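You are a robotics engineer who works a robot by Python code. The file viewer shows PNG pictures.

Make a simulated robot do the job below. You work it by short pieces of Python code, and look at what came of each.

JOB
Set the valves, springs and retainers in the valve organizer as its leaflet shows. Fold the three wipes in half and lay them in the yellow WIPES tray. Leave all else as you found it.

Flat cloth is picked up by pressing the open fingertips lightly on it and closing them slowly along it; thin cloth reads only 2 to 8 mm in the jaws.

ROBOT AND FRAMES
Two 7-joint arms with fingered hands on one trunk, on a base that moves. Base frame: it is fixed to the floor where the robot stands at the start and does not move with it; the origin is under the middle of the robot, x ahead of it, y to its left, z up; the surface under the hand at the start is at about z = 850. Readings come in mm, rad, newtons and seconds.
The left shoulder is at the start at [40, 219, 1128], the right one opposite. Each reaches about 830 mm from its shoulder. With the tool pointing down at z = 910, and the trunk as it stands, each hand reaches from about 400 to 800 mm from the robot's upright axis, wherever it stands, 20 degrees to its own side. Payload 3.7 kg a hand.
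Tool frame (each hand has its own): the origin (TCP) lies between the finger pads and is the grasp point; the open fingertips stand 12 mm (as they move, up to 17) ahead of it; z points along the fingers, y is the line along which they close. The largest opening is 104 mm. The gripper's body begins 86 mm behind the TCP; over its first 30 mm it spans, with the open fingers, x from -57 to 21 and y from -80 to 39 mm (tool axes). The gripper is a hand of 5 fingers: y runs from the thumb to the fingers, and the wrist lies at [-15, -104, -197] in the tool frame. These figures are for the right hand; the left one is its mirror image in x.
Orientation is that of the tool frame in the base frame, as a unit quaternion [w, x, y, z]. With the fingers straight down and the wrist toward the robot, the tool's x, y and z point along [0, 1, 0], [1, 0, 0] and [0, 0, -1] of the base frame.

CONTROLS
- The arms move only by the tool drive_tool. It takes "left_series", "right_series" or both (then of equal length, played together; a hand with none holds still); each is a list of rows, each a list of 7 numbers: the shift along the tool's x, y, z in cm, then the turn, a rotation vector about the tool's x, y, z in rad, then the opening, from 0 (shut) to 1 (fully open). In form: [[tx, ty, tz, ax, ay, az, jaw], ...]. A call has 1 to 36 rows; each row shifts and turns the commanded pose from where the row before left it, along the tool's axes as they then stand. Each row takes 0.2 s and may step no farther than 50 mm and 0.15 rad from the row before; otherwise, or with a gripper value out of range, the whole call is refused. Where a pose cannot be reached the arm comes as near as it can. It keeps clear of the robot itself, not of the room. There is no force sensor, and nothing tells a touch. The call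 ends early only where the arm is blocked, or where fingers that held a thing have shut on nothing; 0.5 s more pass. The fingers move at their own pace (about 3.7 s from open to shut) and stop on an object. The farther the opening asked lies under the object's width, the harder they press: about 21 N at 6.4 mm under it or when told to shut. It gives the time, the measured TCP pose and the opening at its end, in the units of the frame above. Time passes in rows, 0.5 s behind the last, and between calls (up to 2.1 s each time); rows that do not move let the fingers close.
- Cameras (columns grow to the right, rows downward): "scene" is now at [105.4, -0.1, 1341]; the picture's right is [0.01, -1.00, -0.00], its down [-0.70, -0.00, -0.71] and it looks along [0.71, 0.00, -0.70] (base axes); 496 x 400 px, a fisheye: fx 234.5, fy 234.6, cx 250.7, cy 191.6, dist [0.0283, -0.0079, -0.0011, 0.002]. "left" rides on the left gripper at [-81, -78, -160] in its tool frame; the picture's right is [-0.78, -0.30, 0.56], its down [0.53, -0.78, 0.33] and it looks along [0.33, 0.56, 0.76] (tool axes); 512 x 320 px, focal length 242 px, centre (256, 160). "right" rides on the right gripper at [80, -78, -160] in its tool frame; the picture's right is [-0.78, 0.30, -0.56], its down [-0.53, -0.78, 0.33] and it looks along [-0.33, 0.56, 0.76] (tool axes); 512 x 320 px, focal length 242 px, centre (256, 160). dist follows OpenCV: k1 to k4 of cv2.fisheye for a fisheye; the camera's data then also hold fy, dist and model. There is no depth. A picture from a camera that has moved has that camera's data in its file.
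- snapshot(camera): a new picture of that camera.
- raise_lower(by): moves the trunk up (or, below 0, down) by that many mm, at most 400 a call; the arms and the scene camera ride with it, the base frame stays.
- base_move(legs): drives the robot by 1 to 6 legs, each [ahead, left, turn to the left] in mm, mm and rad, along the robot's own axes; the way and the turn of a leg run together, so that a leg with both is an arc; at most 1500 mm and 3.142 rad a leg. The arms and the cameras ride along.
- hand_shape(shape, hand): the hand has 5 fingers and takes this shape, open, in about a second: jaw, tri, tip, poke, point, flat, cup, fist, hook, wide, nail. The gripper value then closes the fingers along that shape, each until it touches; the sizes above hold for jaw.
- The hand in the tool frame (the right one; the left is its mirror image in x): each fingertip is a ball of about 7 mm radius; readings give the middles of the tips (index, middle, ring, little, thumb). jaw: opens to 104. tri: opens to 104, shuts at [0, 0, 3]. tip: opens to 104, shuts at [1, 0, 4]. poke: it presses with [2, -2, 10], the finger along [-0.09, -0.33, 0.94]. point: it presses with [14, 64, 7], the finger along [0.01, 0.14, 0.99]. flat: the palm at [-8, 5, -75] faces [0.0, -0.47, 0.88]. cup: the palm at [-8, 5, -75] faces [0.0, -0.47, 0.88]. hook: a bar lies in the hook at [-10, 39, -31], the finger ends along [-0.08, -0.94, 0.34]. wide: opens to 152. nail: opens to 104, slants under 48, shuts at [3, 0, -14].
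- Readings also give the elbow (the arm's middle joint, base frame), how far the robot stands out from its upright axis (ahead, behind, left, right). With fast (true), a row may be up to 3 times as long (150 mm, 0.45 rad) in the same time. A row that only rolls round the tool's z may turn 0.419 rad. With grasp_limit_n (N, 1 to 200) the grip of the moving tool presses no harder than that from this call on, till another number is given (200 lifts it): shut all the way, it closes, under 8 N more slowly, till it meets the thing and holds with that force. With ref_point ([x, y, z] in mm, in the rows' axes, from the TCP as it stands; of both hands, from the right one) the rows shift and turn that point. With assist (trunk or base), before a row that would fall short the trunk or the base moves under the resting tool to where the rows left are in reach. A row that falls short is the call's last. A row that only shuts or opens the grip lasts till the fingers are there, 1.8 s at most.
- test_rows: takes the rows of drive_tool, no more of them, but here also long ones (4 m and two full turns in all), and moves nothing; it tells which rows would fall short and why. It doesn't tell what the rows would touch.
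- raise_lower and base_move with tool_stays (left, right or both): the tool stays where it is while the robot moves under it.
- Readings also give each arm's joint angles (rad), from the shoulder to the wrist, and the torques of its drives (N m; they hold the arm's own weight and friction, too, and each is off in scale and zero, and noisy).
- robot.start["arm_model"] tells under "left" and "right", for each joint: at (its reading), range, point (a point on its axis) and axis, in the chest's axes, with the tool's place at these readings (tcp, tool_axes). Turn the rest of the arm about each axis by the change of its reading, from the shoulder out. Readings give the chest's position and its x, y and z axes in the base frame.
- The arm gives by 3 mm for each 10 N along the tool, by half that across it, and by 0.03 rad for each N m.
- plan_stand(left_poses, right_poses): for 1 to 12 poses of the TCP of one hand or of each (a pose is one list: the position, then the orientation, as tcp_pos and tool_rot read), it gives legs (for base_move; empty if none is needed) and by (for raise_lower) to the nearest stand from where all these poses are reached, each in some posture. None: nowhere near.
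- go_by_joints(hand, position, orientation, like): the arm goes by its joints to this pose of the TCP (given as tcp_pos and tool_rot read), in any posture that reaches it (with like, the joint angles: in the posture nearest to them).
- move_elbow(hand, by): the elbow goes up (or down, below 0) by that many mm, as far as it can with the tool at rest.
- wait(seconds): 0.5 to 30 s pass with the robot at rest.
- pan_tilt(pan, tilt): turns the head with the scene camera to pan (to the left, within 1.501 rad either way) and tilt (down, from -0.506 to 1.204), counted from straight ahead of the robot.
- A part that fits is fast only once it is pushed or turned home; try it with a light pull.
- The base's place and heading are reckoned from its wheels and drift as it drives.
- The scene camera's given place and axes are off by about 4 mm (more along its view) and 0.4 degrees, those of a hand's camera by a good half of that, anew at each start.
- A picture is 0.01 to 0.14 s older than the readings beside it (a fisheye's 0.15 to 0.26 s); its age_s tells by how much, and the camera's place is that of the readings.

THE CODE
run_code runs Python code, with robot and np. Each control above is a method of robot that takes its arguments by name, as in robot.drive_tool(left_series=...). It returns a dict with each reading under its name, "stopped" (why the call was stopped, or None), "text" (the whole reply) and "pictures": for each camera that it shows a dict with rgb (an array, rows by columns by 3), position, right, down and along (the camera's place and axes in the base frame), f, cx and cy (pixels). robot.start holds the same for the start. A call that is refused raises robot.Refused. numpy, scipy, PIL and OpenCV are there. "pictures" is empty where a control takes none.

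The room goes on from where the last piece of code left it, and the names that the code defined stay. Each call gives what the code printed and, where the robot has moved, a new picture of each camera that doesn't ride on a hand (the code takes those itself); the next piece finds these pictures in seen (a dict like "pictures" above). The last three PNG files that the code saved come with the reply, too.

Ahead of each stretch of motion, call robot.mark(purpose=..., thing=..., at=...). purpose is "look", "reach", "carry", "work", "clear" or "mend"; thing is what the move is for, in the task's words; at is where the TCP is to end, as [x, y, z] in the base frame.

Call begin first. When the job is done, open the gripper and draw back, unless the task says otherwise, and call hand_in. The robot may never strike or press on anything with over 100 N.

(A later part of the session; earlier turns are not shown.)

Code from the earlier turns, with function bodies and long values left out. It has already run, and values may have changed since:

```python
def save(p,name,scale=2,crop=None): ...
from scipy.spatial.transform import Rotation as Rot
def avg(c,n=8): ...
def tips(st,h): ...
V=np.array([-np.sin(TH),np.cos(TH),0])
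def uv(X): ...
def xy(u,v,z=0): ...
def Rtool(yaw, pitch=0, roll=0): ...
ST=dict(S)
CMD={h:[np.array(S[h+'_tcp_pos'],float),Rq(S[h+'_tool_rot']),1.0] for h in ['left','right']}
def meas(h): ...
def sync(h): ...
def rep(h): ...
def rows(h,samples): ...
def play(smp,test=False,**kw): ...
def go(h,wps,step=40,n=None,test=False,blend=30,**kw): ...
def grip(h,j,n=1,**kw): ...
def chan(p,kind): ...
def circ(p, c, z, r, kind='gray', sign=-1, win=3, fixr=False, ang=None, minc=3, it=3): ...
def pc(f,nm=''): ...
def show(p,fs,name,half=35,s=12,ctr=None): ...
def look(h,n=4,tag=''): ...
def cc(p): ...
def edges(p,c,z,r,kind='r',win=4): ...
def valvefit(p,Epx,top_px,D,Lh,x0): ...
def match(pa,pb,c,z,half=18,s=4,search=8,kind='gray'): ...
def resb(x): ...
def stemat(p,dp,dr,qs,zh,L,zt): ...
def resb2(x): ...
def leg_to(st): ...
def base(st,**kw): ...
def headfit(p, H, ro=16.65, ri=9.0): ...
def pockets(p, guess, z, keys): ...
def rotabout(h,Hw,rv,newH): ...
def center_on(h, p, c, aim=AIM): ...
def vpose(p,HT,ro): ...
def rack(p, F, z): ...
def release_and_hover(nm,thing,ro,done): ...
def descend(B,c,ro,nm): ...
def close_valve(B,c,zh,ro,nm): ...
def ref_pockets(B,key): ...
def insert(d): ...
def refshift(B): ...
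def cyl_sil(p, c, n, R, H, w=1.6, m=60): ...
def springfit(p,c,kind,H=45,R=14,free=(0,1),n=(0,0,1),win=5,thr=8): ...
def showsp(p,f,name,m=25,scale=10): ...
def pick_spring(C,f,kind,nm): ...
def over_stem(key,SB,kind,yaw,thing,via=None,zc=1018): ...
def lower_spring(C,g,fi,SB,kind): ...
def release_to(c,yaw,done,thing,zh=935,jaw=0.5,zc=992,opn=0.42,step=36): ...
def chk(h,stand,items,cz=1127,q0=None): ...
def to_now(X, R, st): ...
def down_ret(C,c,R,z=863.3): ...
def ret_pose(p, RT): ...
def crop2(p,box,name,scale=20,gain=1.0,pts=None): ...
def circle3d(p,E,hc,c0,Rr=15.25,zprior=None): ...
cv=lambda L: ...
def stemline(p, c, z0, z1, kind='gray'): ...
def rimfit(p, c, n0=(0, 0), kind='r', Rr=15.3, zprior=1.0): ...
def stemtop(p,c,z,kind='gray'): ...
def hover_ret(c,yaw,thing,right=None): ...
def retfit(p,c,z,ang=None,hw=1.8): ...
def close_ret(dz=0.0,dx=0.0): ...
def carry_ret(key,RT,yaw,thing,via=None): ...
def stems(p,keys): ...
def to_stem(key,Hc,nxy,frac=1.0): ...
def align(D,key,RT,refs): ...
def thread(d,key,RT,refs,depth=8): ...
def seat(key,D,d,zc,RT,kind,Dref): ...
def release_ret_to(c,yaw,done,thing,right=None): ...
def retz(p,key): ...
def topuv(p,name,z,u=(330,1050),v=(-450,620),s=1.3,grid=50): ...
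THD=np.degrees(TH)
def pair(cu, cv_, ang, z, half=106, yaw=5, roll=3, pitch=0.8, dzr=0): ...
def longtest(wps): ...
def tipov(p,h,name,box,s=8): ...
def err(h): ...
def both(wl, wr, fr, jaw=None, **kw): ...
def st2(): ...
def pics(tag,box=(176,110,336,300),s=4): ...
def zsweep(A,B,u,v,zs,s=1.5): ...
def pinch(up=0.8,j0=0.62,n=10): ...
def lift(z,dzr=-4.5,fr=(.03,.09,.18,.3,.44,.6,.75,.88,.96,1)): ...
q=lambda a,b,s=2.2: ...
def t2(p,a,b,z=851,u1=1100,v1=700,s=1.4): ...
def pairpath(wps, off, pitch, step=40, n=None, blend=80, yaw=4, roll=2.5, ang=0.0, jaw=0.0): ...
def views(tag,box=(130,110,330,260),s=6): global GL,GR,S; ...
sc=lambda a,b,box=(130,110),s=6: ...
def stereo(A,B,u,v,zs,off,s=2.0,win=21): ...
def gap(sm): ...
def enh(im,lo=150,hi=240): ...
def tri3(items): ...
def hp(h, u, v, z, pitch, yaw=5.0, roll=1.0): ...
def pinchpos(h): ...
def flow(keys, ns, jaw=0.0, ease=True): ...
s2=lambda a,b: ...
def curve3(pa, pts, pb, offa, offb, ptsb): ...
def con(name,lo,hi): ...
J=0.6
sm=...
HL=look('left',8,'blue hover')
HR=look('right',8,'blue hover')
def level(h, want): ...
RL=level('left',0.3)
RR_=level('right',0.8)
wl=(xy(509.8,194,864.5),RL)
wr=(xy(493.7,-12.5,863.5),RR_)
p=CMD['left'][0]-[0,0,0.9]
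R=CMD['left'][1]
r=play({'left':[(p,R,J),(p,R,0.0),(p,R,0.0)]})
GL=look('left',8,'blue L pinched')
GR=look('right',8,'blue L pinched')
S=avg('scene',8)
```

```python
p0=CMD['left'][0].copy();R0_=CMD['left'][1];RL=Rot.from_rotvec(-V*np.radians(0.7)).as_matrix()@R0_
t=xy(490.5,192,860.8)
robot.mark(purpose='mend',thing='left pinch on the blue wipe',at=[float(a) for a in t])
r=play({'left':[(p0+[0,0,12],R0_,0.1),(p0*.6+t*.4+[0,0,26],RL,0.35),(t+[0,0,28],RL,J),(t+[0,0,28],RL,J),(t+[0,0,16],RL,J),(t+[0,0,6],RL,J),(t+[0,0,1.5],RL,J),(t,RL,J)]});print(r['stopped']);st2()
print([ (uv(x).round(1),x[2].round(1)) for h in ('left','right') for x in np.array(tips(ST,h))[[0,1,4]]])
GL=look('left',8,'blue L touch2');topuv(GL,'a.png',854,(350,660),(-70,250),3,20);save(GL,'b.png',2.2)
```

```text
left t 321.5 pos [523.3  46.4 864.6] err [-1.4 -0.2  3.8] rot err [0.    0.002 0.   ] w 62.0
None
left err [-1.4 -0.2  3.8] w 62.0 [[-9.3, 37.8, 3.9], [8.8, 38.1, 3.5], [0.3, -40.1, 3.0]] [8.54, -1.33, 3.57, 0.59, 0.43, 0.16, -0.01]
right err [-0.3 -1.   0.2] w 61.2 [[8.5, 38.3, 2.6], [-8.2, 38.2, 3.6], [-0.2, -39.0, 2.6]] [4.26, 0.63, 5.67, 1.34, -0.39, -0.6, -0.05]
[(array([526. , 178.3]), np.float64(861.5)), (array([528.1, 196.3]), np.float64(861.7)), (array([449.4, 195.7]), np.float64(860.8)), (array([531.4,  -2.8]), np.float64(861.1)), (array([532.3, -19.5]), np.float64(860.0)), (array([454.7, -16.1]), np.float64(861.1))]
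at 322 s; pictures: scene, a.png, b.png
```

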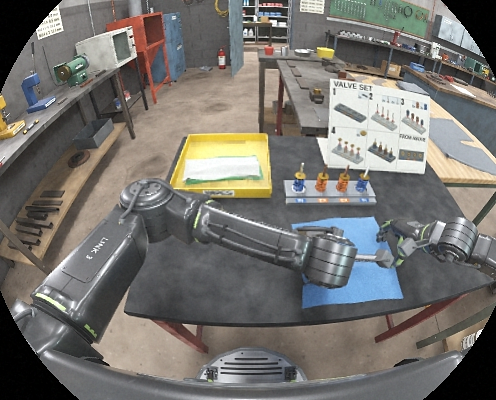

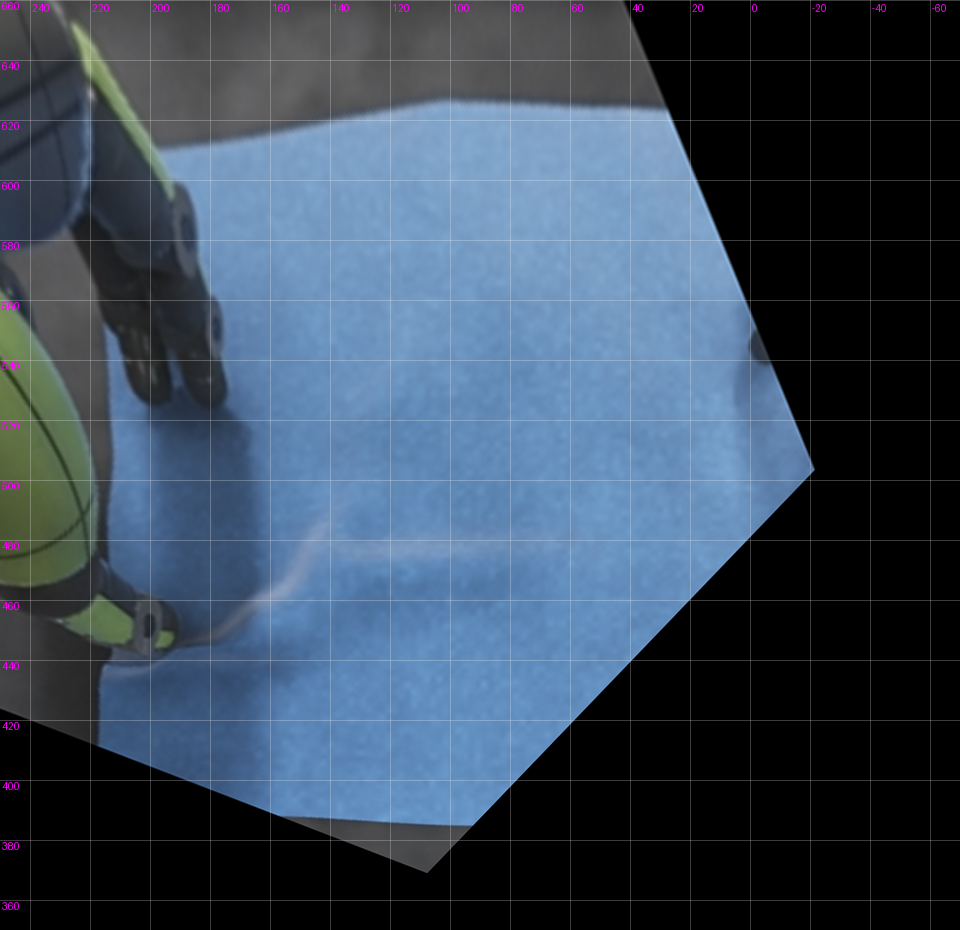

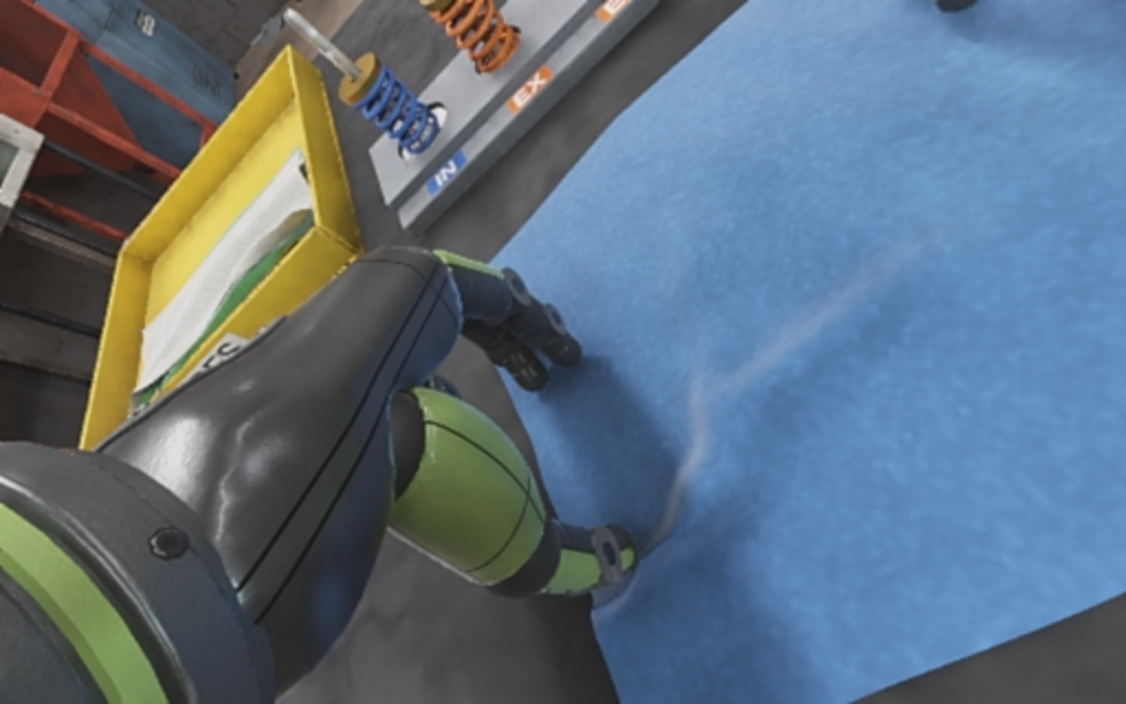

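```python
robot.mark(purpose='work',thing='pinch the blue wipe on its midline to fold it',at=[float(a) for a in CMD['left'][0]])
r=play({'left':[(CMD['left'][0],CMD['left'][1],0.0)]*2});print(r['stopped']);st2()
GL=look('left',8,'blue L pinched');GR=look('right',8,'blue L pinched');S=avg('scene',8)
topuv(GL,'a.png',854,(350,660),(-70,250),3,20);topuv(GR,'b.png',849,(350,660),(-70,250),3,20);topuv(S,'c.png',851,(350,660),(-70,250),3,20)
print([ (uv(x).round(1),x[2].round(1)) for h in ('left','right') for x in np.array(tips(ST,h))[[0,1,4]]])
```

```text
left t 323.6 pos [524.9  46.1 862. ] err [ 0.2 -0.5  1.2] rot err [-0.002 -0.002  0.002] w 15.6
None
left err [ 0.2 -0.5  1.2] w 15.6 [[-7.8, 7.1, 1.6], [9.0, 8.1, -1.0], [-0.5, -2.4, -3.1]] [9.47, -1.61, 4.09, 2.77, 0.72, 0.19, -0.01]
right err [ 0.2 -1.4 -0.1] w 61.2 [[8.5, 38.3, 2.6], [-8.2, 38.2, 3.6], [-0.2, -39.0, 2.6]] [4.84, 0.28, 5.72, 1.61, -0.41, -0.59, -0.06]
[(array([497.2, 183.1]), np.float64(860.7)), (array([499.8, 199.7]), np.float64(863.1)), (array([488.4, 191.3]), np.float64(865.0)), (array([532. ,  -3.1]), np.float64(860.8)), (array([532.9, -19.7]), np.float64(859.7)), (array([455.3, -16.3]), np.float64(860.8))]
at 324 s; pictures: scene, a.png, b.png, c.png
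```

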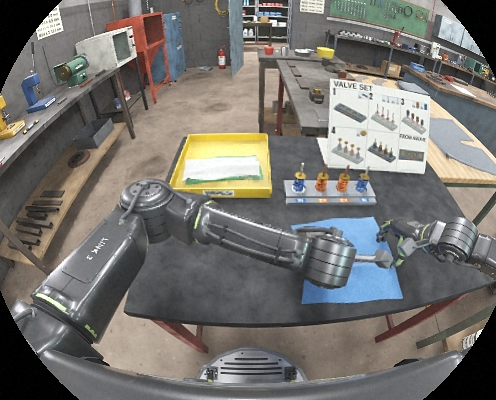

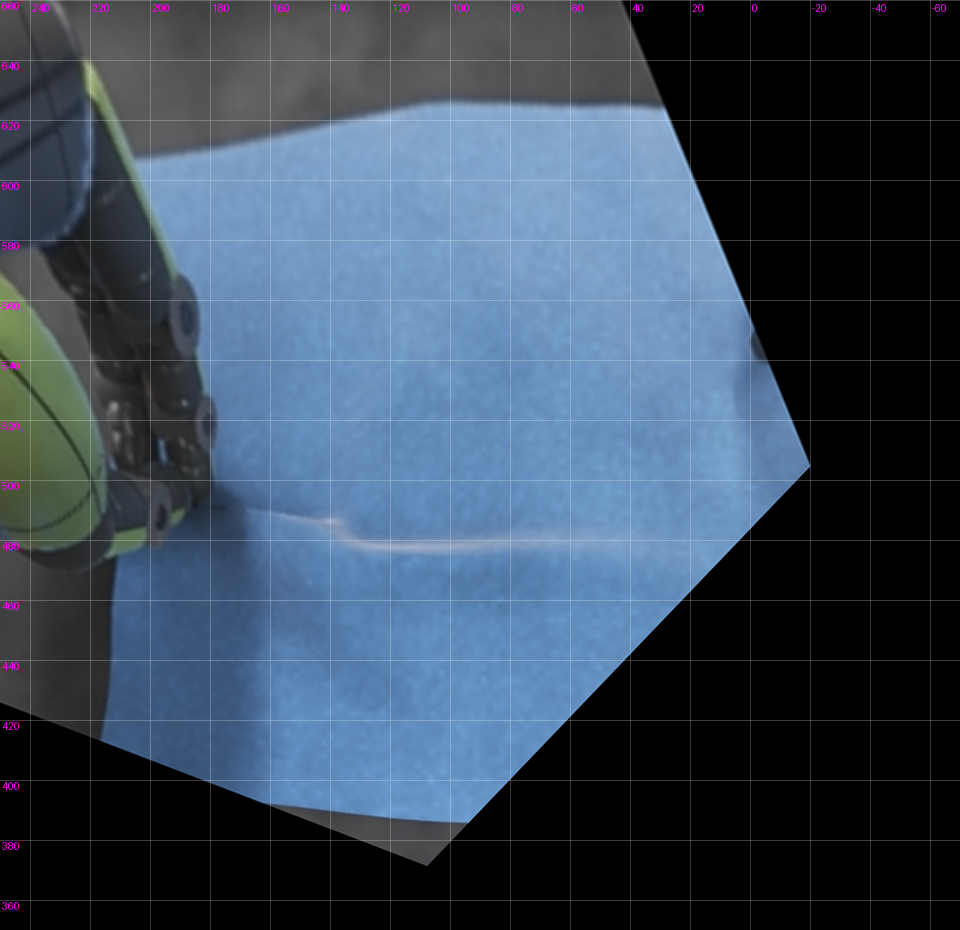

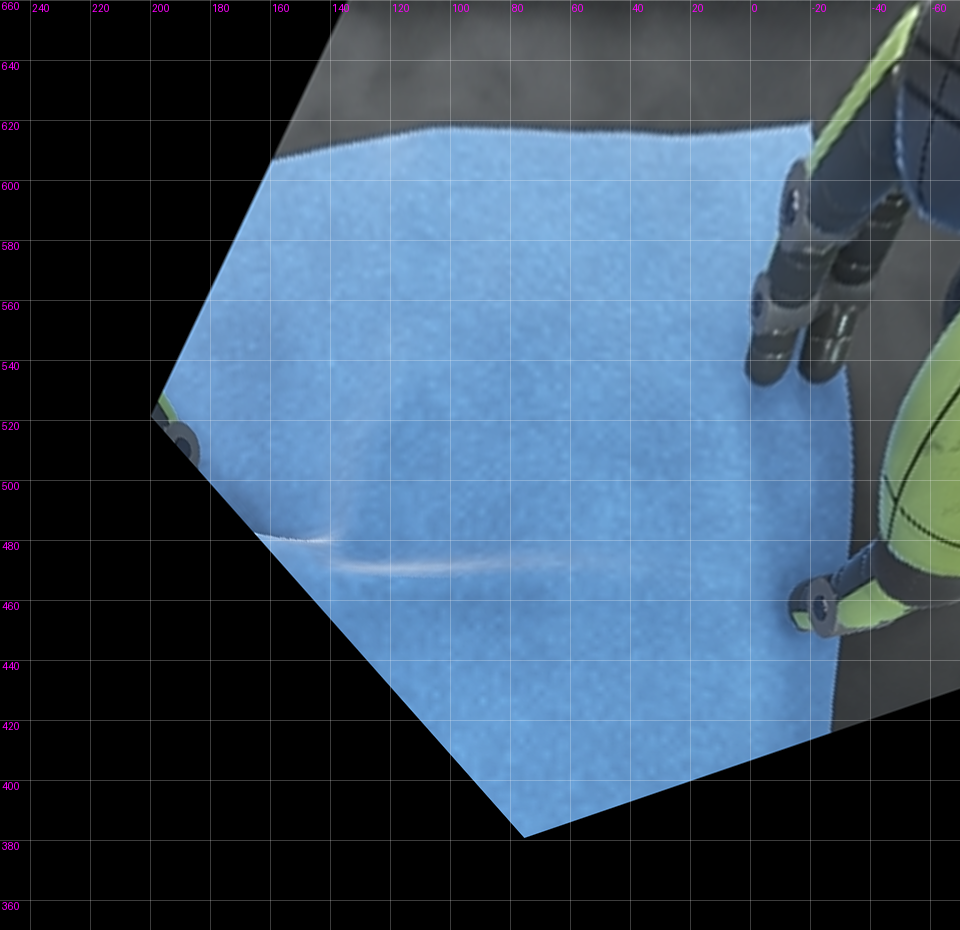

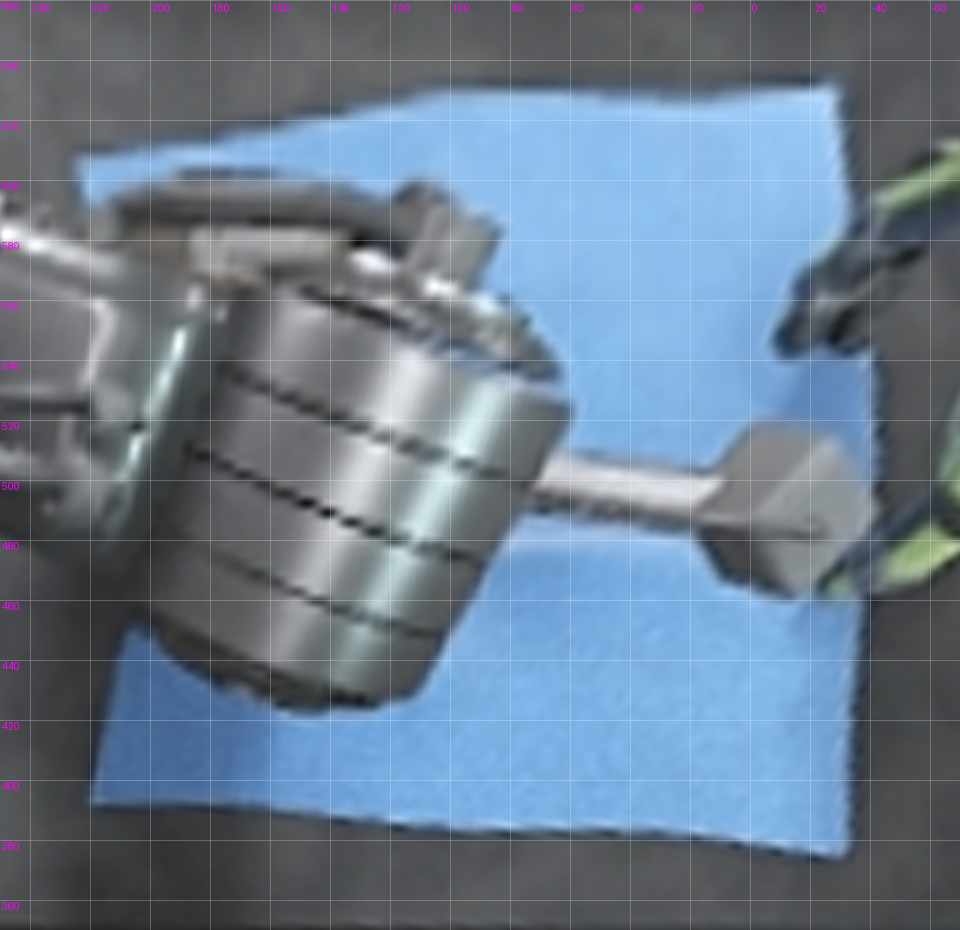

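```python
J2=0.54;t=xy(497.5,-11,863.5)
robot.mark(purpose='reach',thing='blue wipe, middle of its right edge',at=[float(a) for a in xy(497.5,-11,857)])
Rr=Rot.from_rotvec(-V*np.radians(0.6)).as_matrix()@CMD['right'][1]@Rot.from_rotvec([0,-np.radians(1.0),0]).as_matrix()
r=play({'right':[(t,Rr,J2),(t-[0,0,2],Rr,J2)]});st2()
Rr=level('right',-0.45);t2_=np.r_[t[:2],855.8]
r=play({'right':[(t2_+[0,0,2],Rr,J2),(t2_,Rr,J2)]});st2()
print([ (uv(x).round(1),x[2].round(1)) for h in ('left','right') for x in np.array(tips(ST,h))[[0,1,4]]])
```

```text
STOPPED stopped in row 2 (left hand): the held thing left the tool; the commanded pose is now the measured one
right t 325.4 pos [ 474.4 -151.6  861.5] err [-0.  -1.4  0. ] rot err [-0.001 -0.006  0.003] w 56.4
left err [ 0.7 -0.9  2.4] w 0.0 [[-9.3, 0.0, 3.4], [9.3, 3.5, 0.9], [1.7, -2.4, -0.1]] [11.81, -0.48, 6.37, 1.69, -0.49, -0.07, 0.05]
right err [0. 0. 0.] w 56.4 [[8.8, 34.8, 3.6], [-8.6, 35.3, 3.6], [0.3, -35.5, 2.8]] [5.18, -0.1, 5.55, 2.02, -0.43, -0.35, 0.01]
right tips z [858.07 858.16 858.48] fingers under thumb 0.36 turn -0.66
right t 326.3 pos [ 475.3 -149.8  859.7] err [0.9 0.4 3.9] rot err [0.003 0.008 0.002] w 56.0
left err [ 0.2 -0.4  2.6] w 0.0 [[-9.3, 0.0, 3.4], [9.3, 3.5, 0.9], [1.7, -2.4, -0.1]] [11.83, -1.31, 6.44, 1.17, -0.54, -0.11, 0.03]
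right err [0.9 0.4 3.9] w 56.0 [[8.8, 34.8, 3.6], [-7.0, 34.7, 4.0], [-1.1, -35.7, 2.7]] [2.52, -0.36, 3.16, 1.12, 0.01, 0.02, -0.07]
[(array([490. , 182.4]), np.float64(860.1)), (array([495.3, 200.6]), np.float64(862.5)), (array([488.6, 193.6]), np.float64(863.4)), (array([532.5,   0.5]), np.float64(856.4)), (array([533.3, -15.3]), np.float64(856.0)), (array([462.7, -13.7]), np.float64(856.7))]
at 326 s; pictures: scene
```

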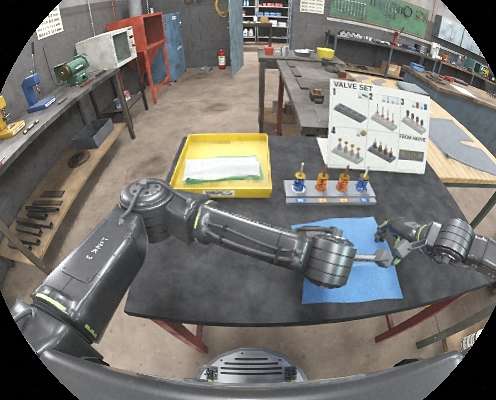

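```python
sync('left')
GL=look('left',8,'blue L check');GR=look('right',8,'blue R touch')
topuv(GL,'a.png',854,(350,660),(-70,250),3,20);crop2(GL,(220,140,340,260),'b.png',9,0.55);topuv(GR,'c.png',849,(350,660),(-70,250),3,20)
```

```text
at 326 s; pictures: a.png, b.png, c.png
```

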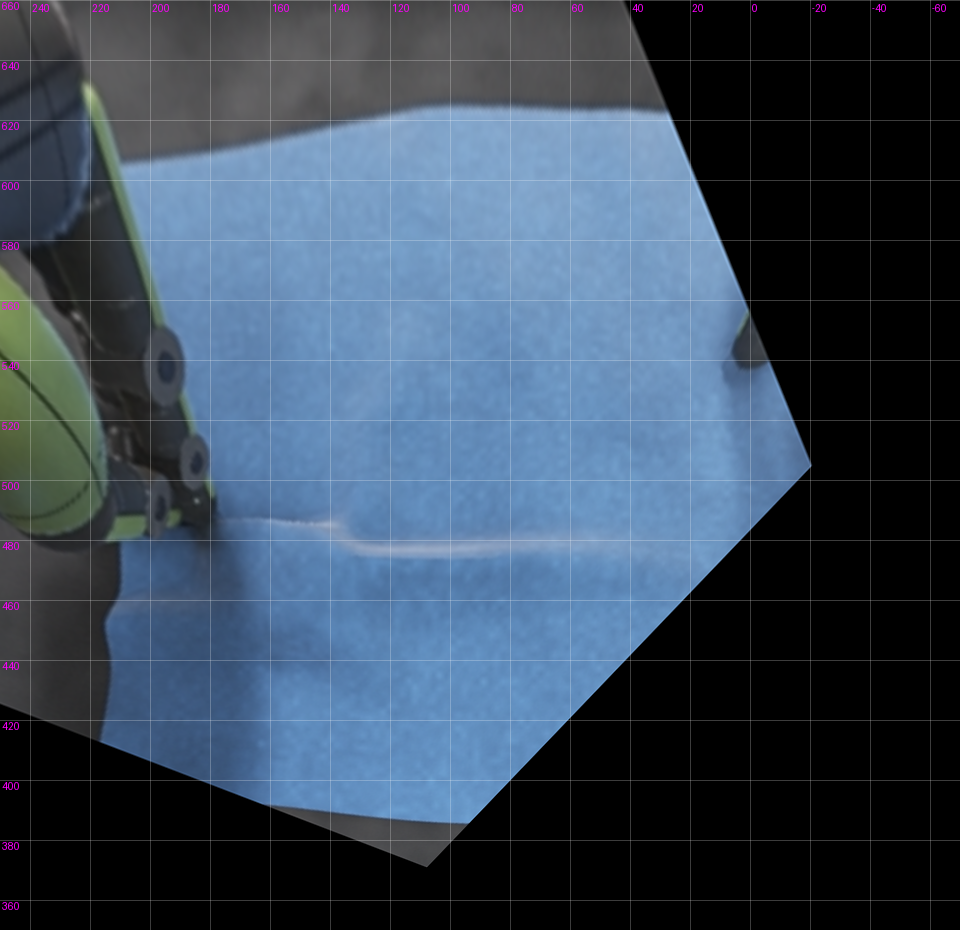

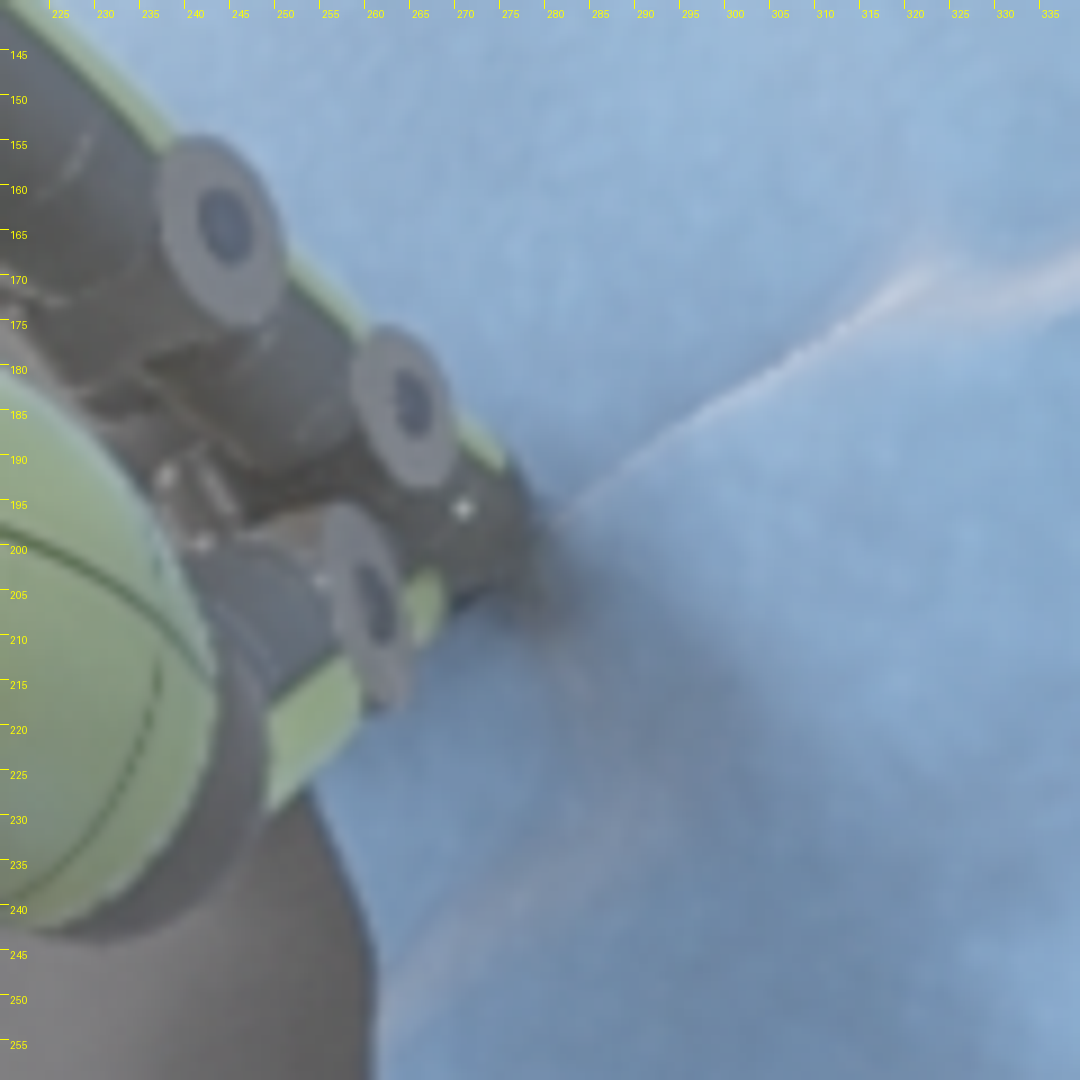

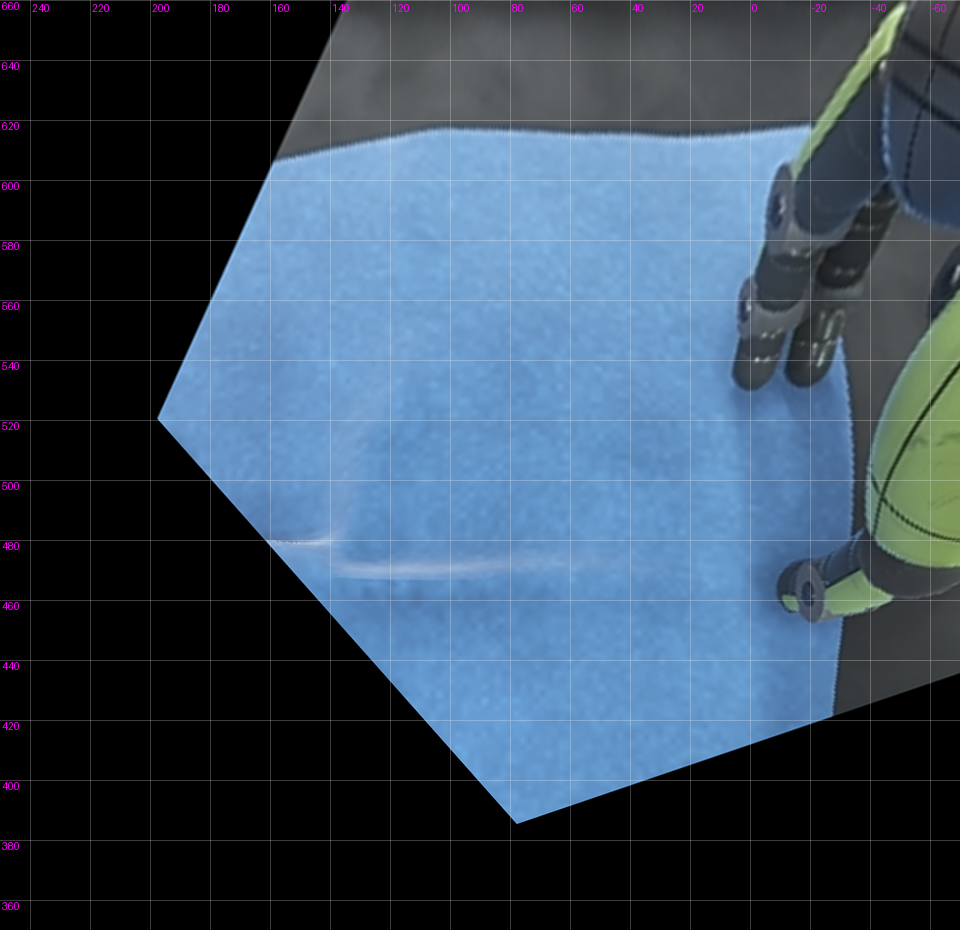

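```python
robot.mark(purpose='work',thing='pinch the blue wipe on its midline to fold it',at=[float(a) for a in CMD['right'][0]])
r=play({'right':[(CMD['right'][0],CMD['right'][1],0.0)]*2});print(r['stopped']);st2()
GL=look('left',8,'blue R pinched');GR=look('right',8,'blue R pinched');S=avg('scene',8)
topuv(GL,'a.png',854,(350,660),(-70,250),3,20);topuv(GR,'b.png',849,(350,660),(-70,250),3,20);topuv(S,'c.png',851,(350,660),(-70,250),3,20)
print([ (uv(x).round(1),x[2].round(1)) for h in ('left','right') for x in np.array(tips(ST,h))[[0,1,4]]])
```

```text
right t 329.4 pos [ 474.9 -149.5  859.2] err [0.5 0.7 3.4] rot err [0.002 0.003 0.003] w 1.6
None
left err [-0.3  0.   0.2] w 0.0 [[-9.3, 0.0, 3.4], [9.3, 3.5, 0.9], [1.7, -2.4, -0.1]] [11.98, -1.38, 5.97, 1.23, -0.62, -0.12, 0.09]
right err [0.5 0.7 3.4] w 1.6 [[5.6, -6.0, 1.1], [-9.8, -5.2, 0.3], [-0.2, -15.2, 0.5]] [2.27, 0.1, 3.49, 0.3, -0.4, 0.11, -0.06]
[(array([489.7, 182.3]), np.float64(860.3)), (array([495. , 200.5]), np.float64(862.7)), (array([488.3, 193.5]), np.float64(863.6)), (array([491.5,  -5. ]), np.float64(858.0)), (array([493.2, -20.3]), np.float64(858.9)), (array([482.6, -11.3]), np.float64(858.5))]
at 330 s; pictures: scene, a.png, b.png, c.png
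```

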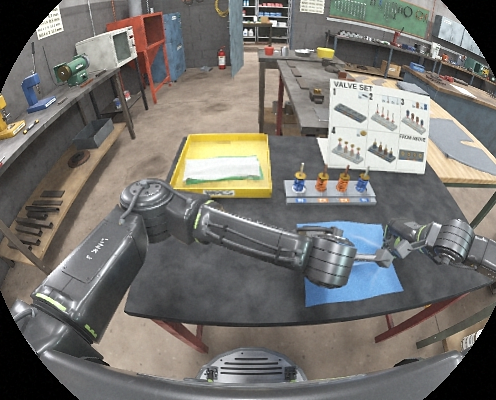

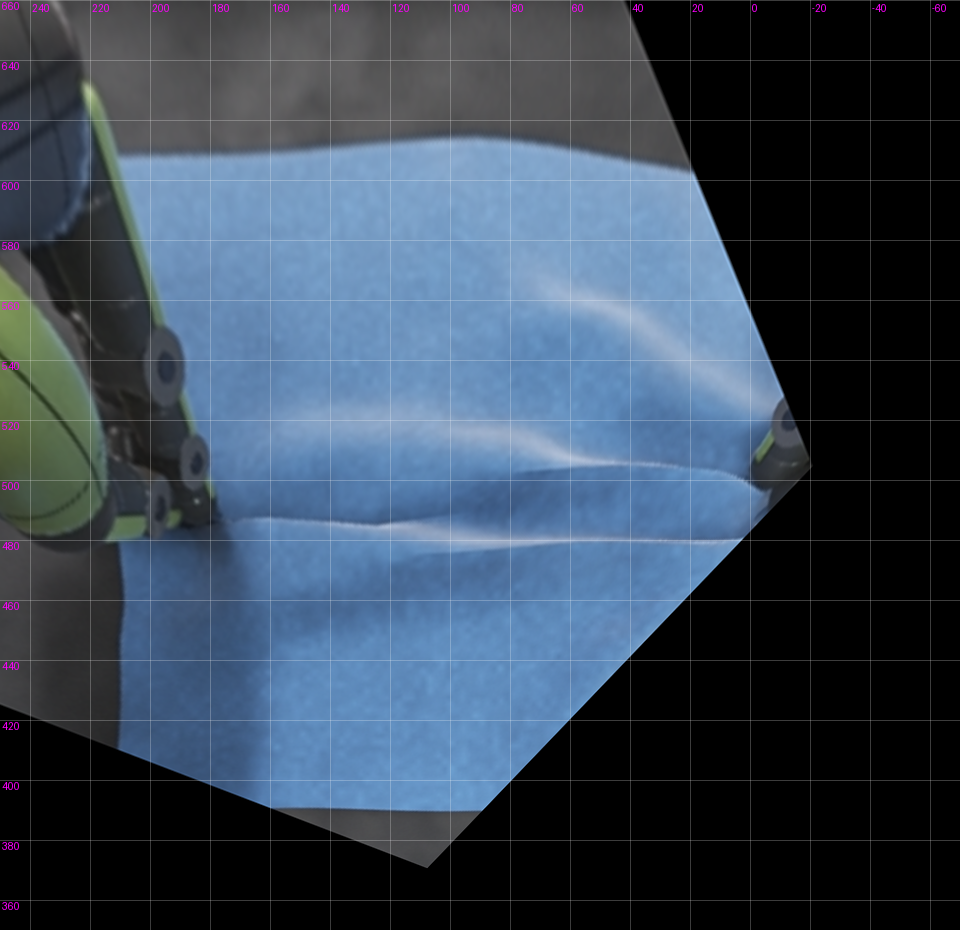

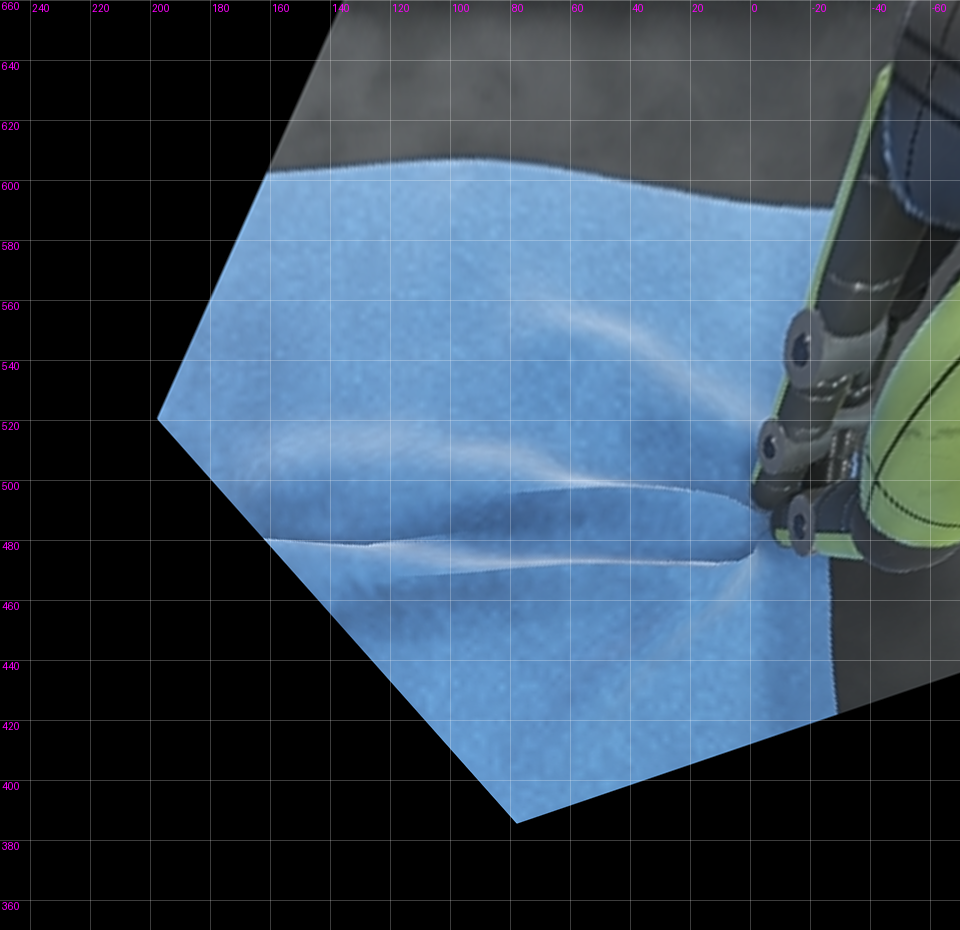

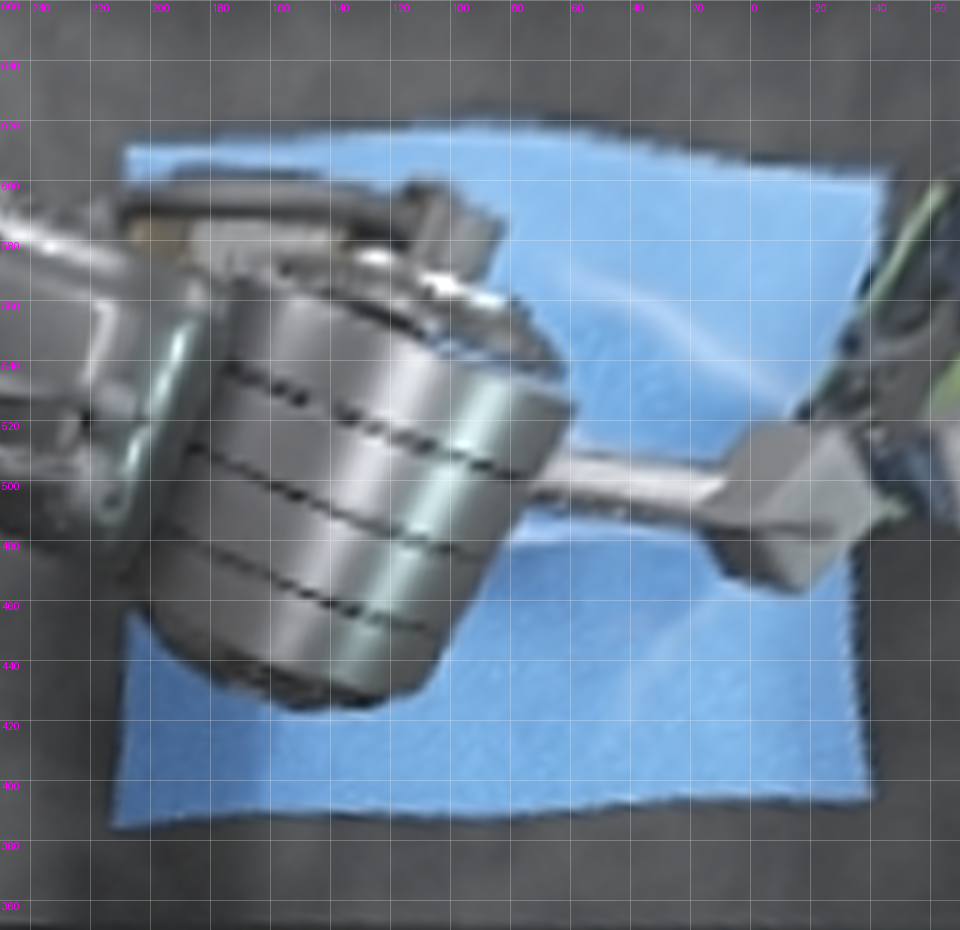

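```python
robot.mark(purpose='work',thing='lift the blue wipe by its midline so that it folds',at=[float(a) for a in xy(520,192,1030)])
r=lift(897,dzr=-4.5,fr=(.14,.4,.75,1));print(r['stopped']);st2();GL2,GR2=pics('blue lift',(126,60,386,320),3)
topuv(GL2,'b.png',854,(350,660),(-70,250),3,20);topuv(GR2,'c.png',849,(350,660),(-70,250),3,20)
```

```text
left t 331.0 pos [524.7  46.5 896.5] err [-0.2  0.3 -0.5] rot err [-0.001  0.002 -0.   ] w 1.4
right t 331.0 pos [ 474.8 -150.1  892.6] err [0.4 0.1 0.1] rot err [0.003 0.005 0.002] w 0.0
None
left err [-0.2  0.3 -0.5] w 1.4 [[-8.8, 0.3, 3.1], [9.8, 7.3, 3.2], [1.4, -6.9, 0.9]] [11.38, -0.88, 6.57, 1.02, -0.65, -0.1, 0.06]
right err [0.4 0.1 0.1] w 0.0 [[9.9, -3.1, 2.7], [-10.1, -5.9, -0.6], [-0.7, -5.0, -0.9]] [4.82, -0.34, 5.57, 0.83, -0.5, -0.48, 0.01]
at 331 s; pictures: scene, a.png, b.png, c.png
```

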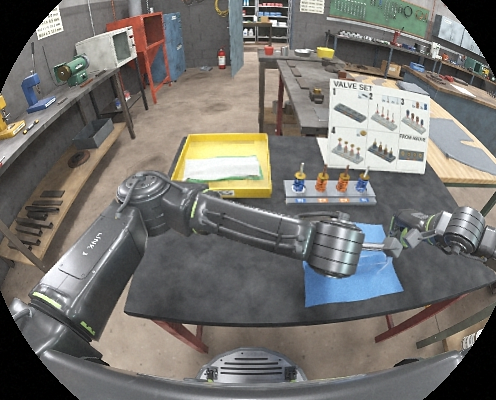

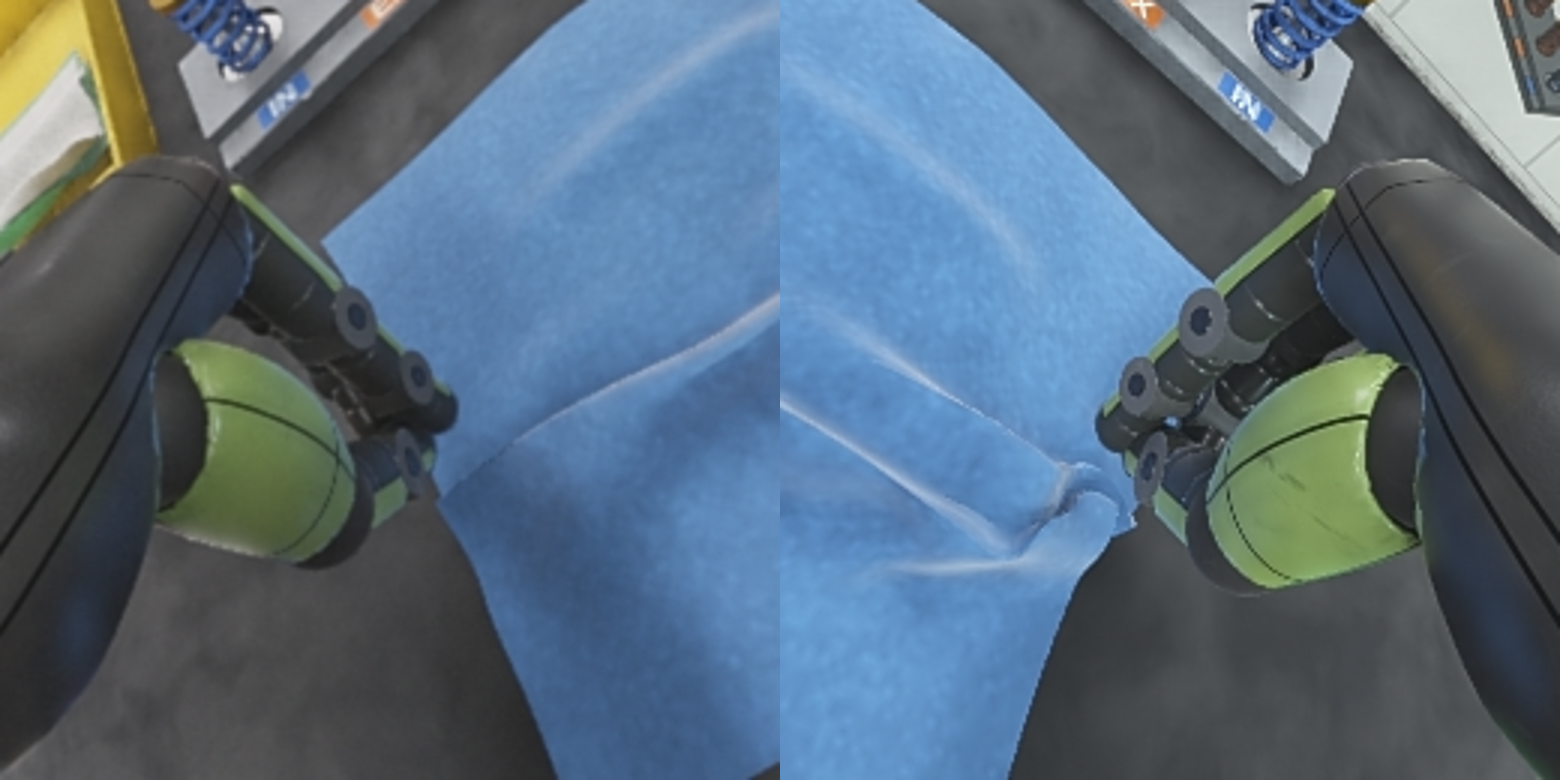

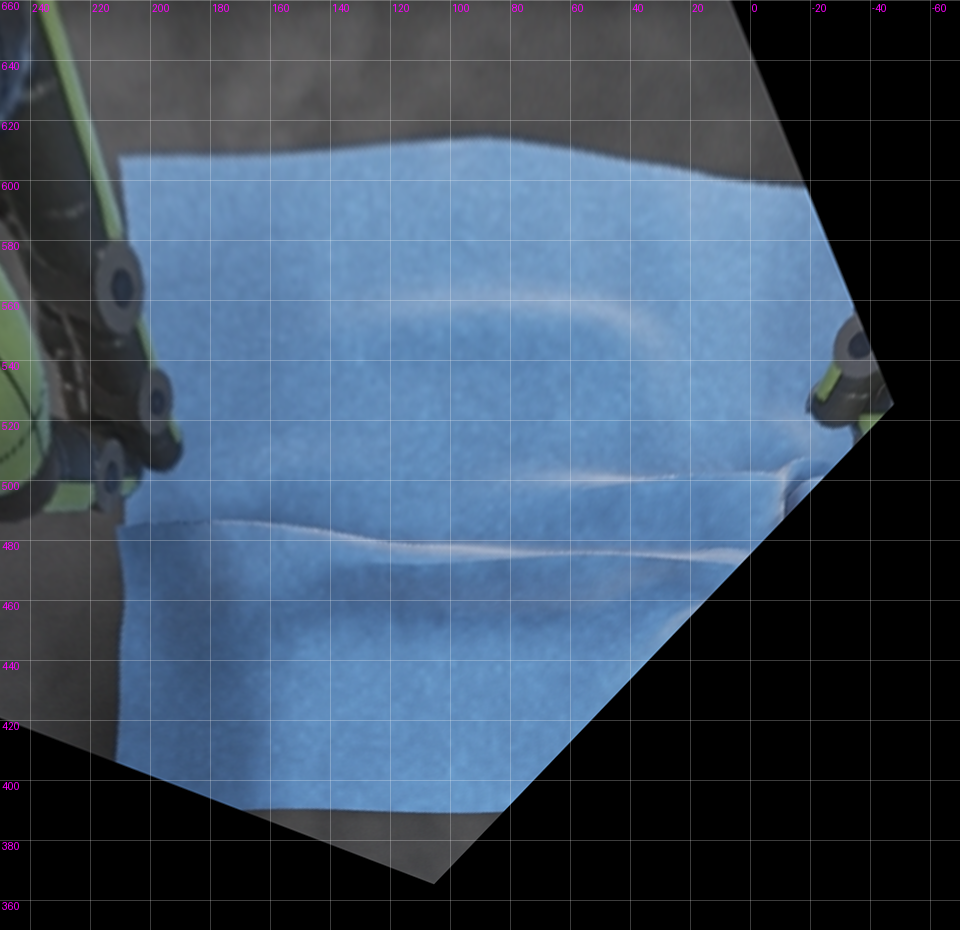

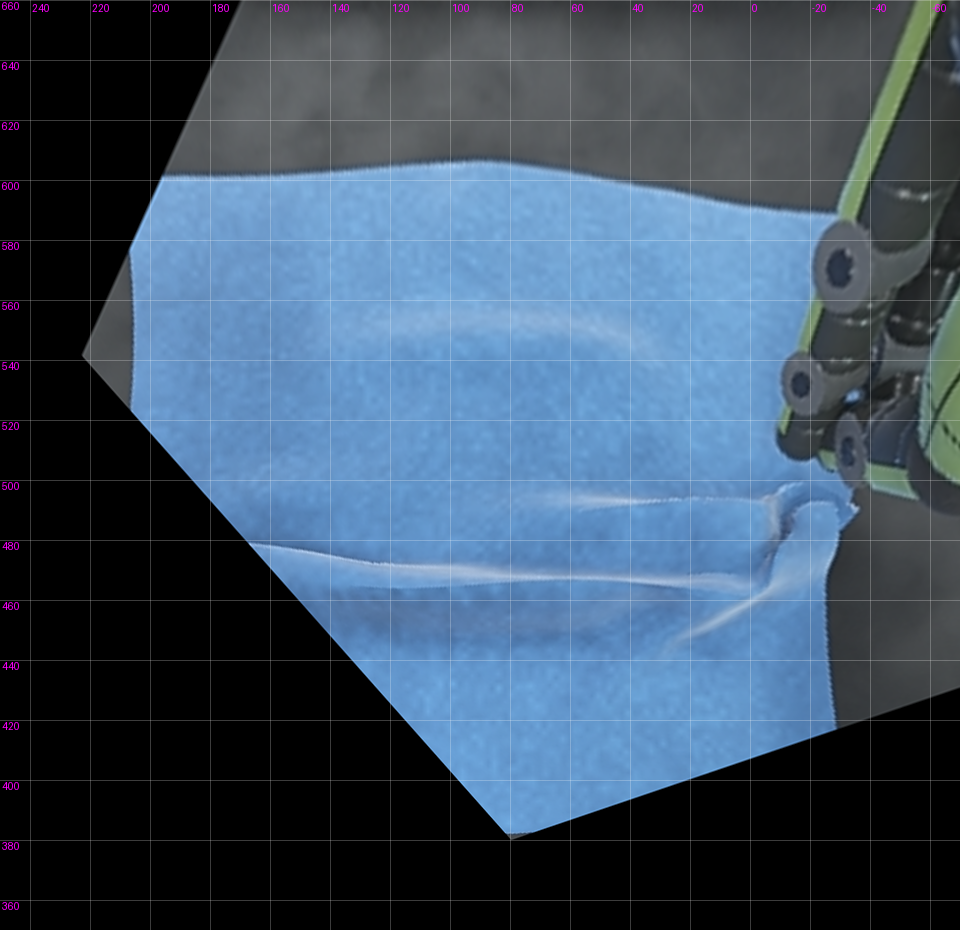

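```python
robot.mark(purpose='mend',thing='pinch the blue wipe on its ridge',at=[float(a) for a in xy(498,191,861)])
JL,JR=0.53,0.44
RL=Rtool(THD-6,1.1,-0.3);RR_=Rtool(THD+5,0.9,0.3);tl=xy(498,191,861.2);tr=xy(487,-9,856.2)
r=play({'left':[(tl+[0,0,30],RL,0.2),(tl+[0,0,28],RL,JL),(tl+[0,0,28],RL,JL)],'right':[(tr+[0,0,30],RR_,0.2),(tr+[0,0,28],RR_,JR),(tr+[0,0,28],RR_,JR)]});st2()
RL=level('left',-0.6);RR_=level('right',-0.4)
r=both((tl,RL),(tr,RR_),[(.4,1),(.75,1),(.93,1),(1,1)]);st2()
print([ (uv(x).round(1),x[2].round(1)) for h in ('left','right') for x in np.array(tips(ST,h))[[0,1,4]]])
GL=look('left',8,'blue touch3');GR=look('right',8,'blue touch3')
topuv(GL,'a.png',854,(350,660),(-70,250),3,20);topuv(GR,'b.png',849,(350,660),(-70,250),3,20)
```

```text
left t 332.1 pos [531.8  43.3 889.3] err [ 0.2 -0.3  0.1] rot err [-0.004  0.     0.001] w 53.4
right t 332.1 pos [ 465.  -145.7  884.1] err [ 0.1 -0.4 -0.1] rot err [ 0.001  0.003 -0.003] w 45.8
left err [ 0.2 -0.3  0.1] w 53.4 [[-9.3, 34.9, 3.9], [7.1, 34.3, 3.8], [-0.4, -35.2, 3.1]] [11.96, -0.47, 6.37, 1.53, -0.64, -0.09, 0.08]
right err [ 0.1 -0.4 -0.1] w 45.8 [[9.2, 31.4, 3.7], [-9.5, 30.1, 3.9], [-1.5, -31.9, 2.5]] [4.75, -0.11, 5.62, 1.18, -0.34, -0.47, -0.03]
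left tips z [886.2  886.14 885.48] fingers under thumb -0.69 turn 0.07
right tips z [880.84 880.52 881.2 ] fingers under thumb 0.53 turn -0.85
left t 333.3 pos [531.4  43.4 864.6] err [-0.2 -0.2  3.4] rot err [-0.007 -0.    -0.001] w 54.2
right t 333.3 pos [ 464.8 -144.5  860.4] err [-0.1  0.8  4.2] rot err [-0.001  0.002  0.002] w 46.8
left err [-0.2 -0.2  3.4] w 54.2 [[-9.3, 34.9, 3.9], [8.9, 33.8, 3.8], [-0.4, -35.2, 3.1]] [9.71, -0.54, 4.34, 0.25, 0.17, -0.12, -0.02]
right err [-0.1  0.8  4.2] w 46.8 [[8.8, 29.8, 3.8], [-9.1, 29.8, 4.0], [-0.8, -31.3, 3.2]] [1.02, -0.07, 1.95, 0.6, 0.02, 0.28, -0.16]
[(array([531.7, 177.8]), np.float64(861.5)), (array([532.5, 196.1]), np.float64(861.4)), (array([462.9, 194.1]), np.float64(860.8)), (array([515.7,   3.2]), np.float64(857.5)), (array([517.3, -14.6]), np.float64(857.2)), (array([455.7, -11.8]), np.float64(856.3))]
at 333 s; pictures: scene, a.png, b.png
```

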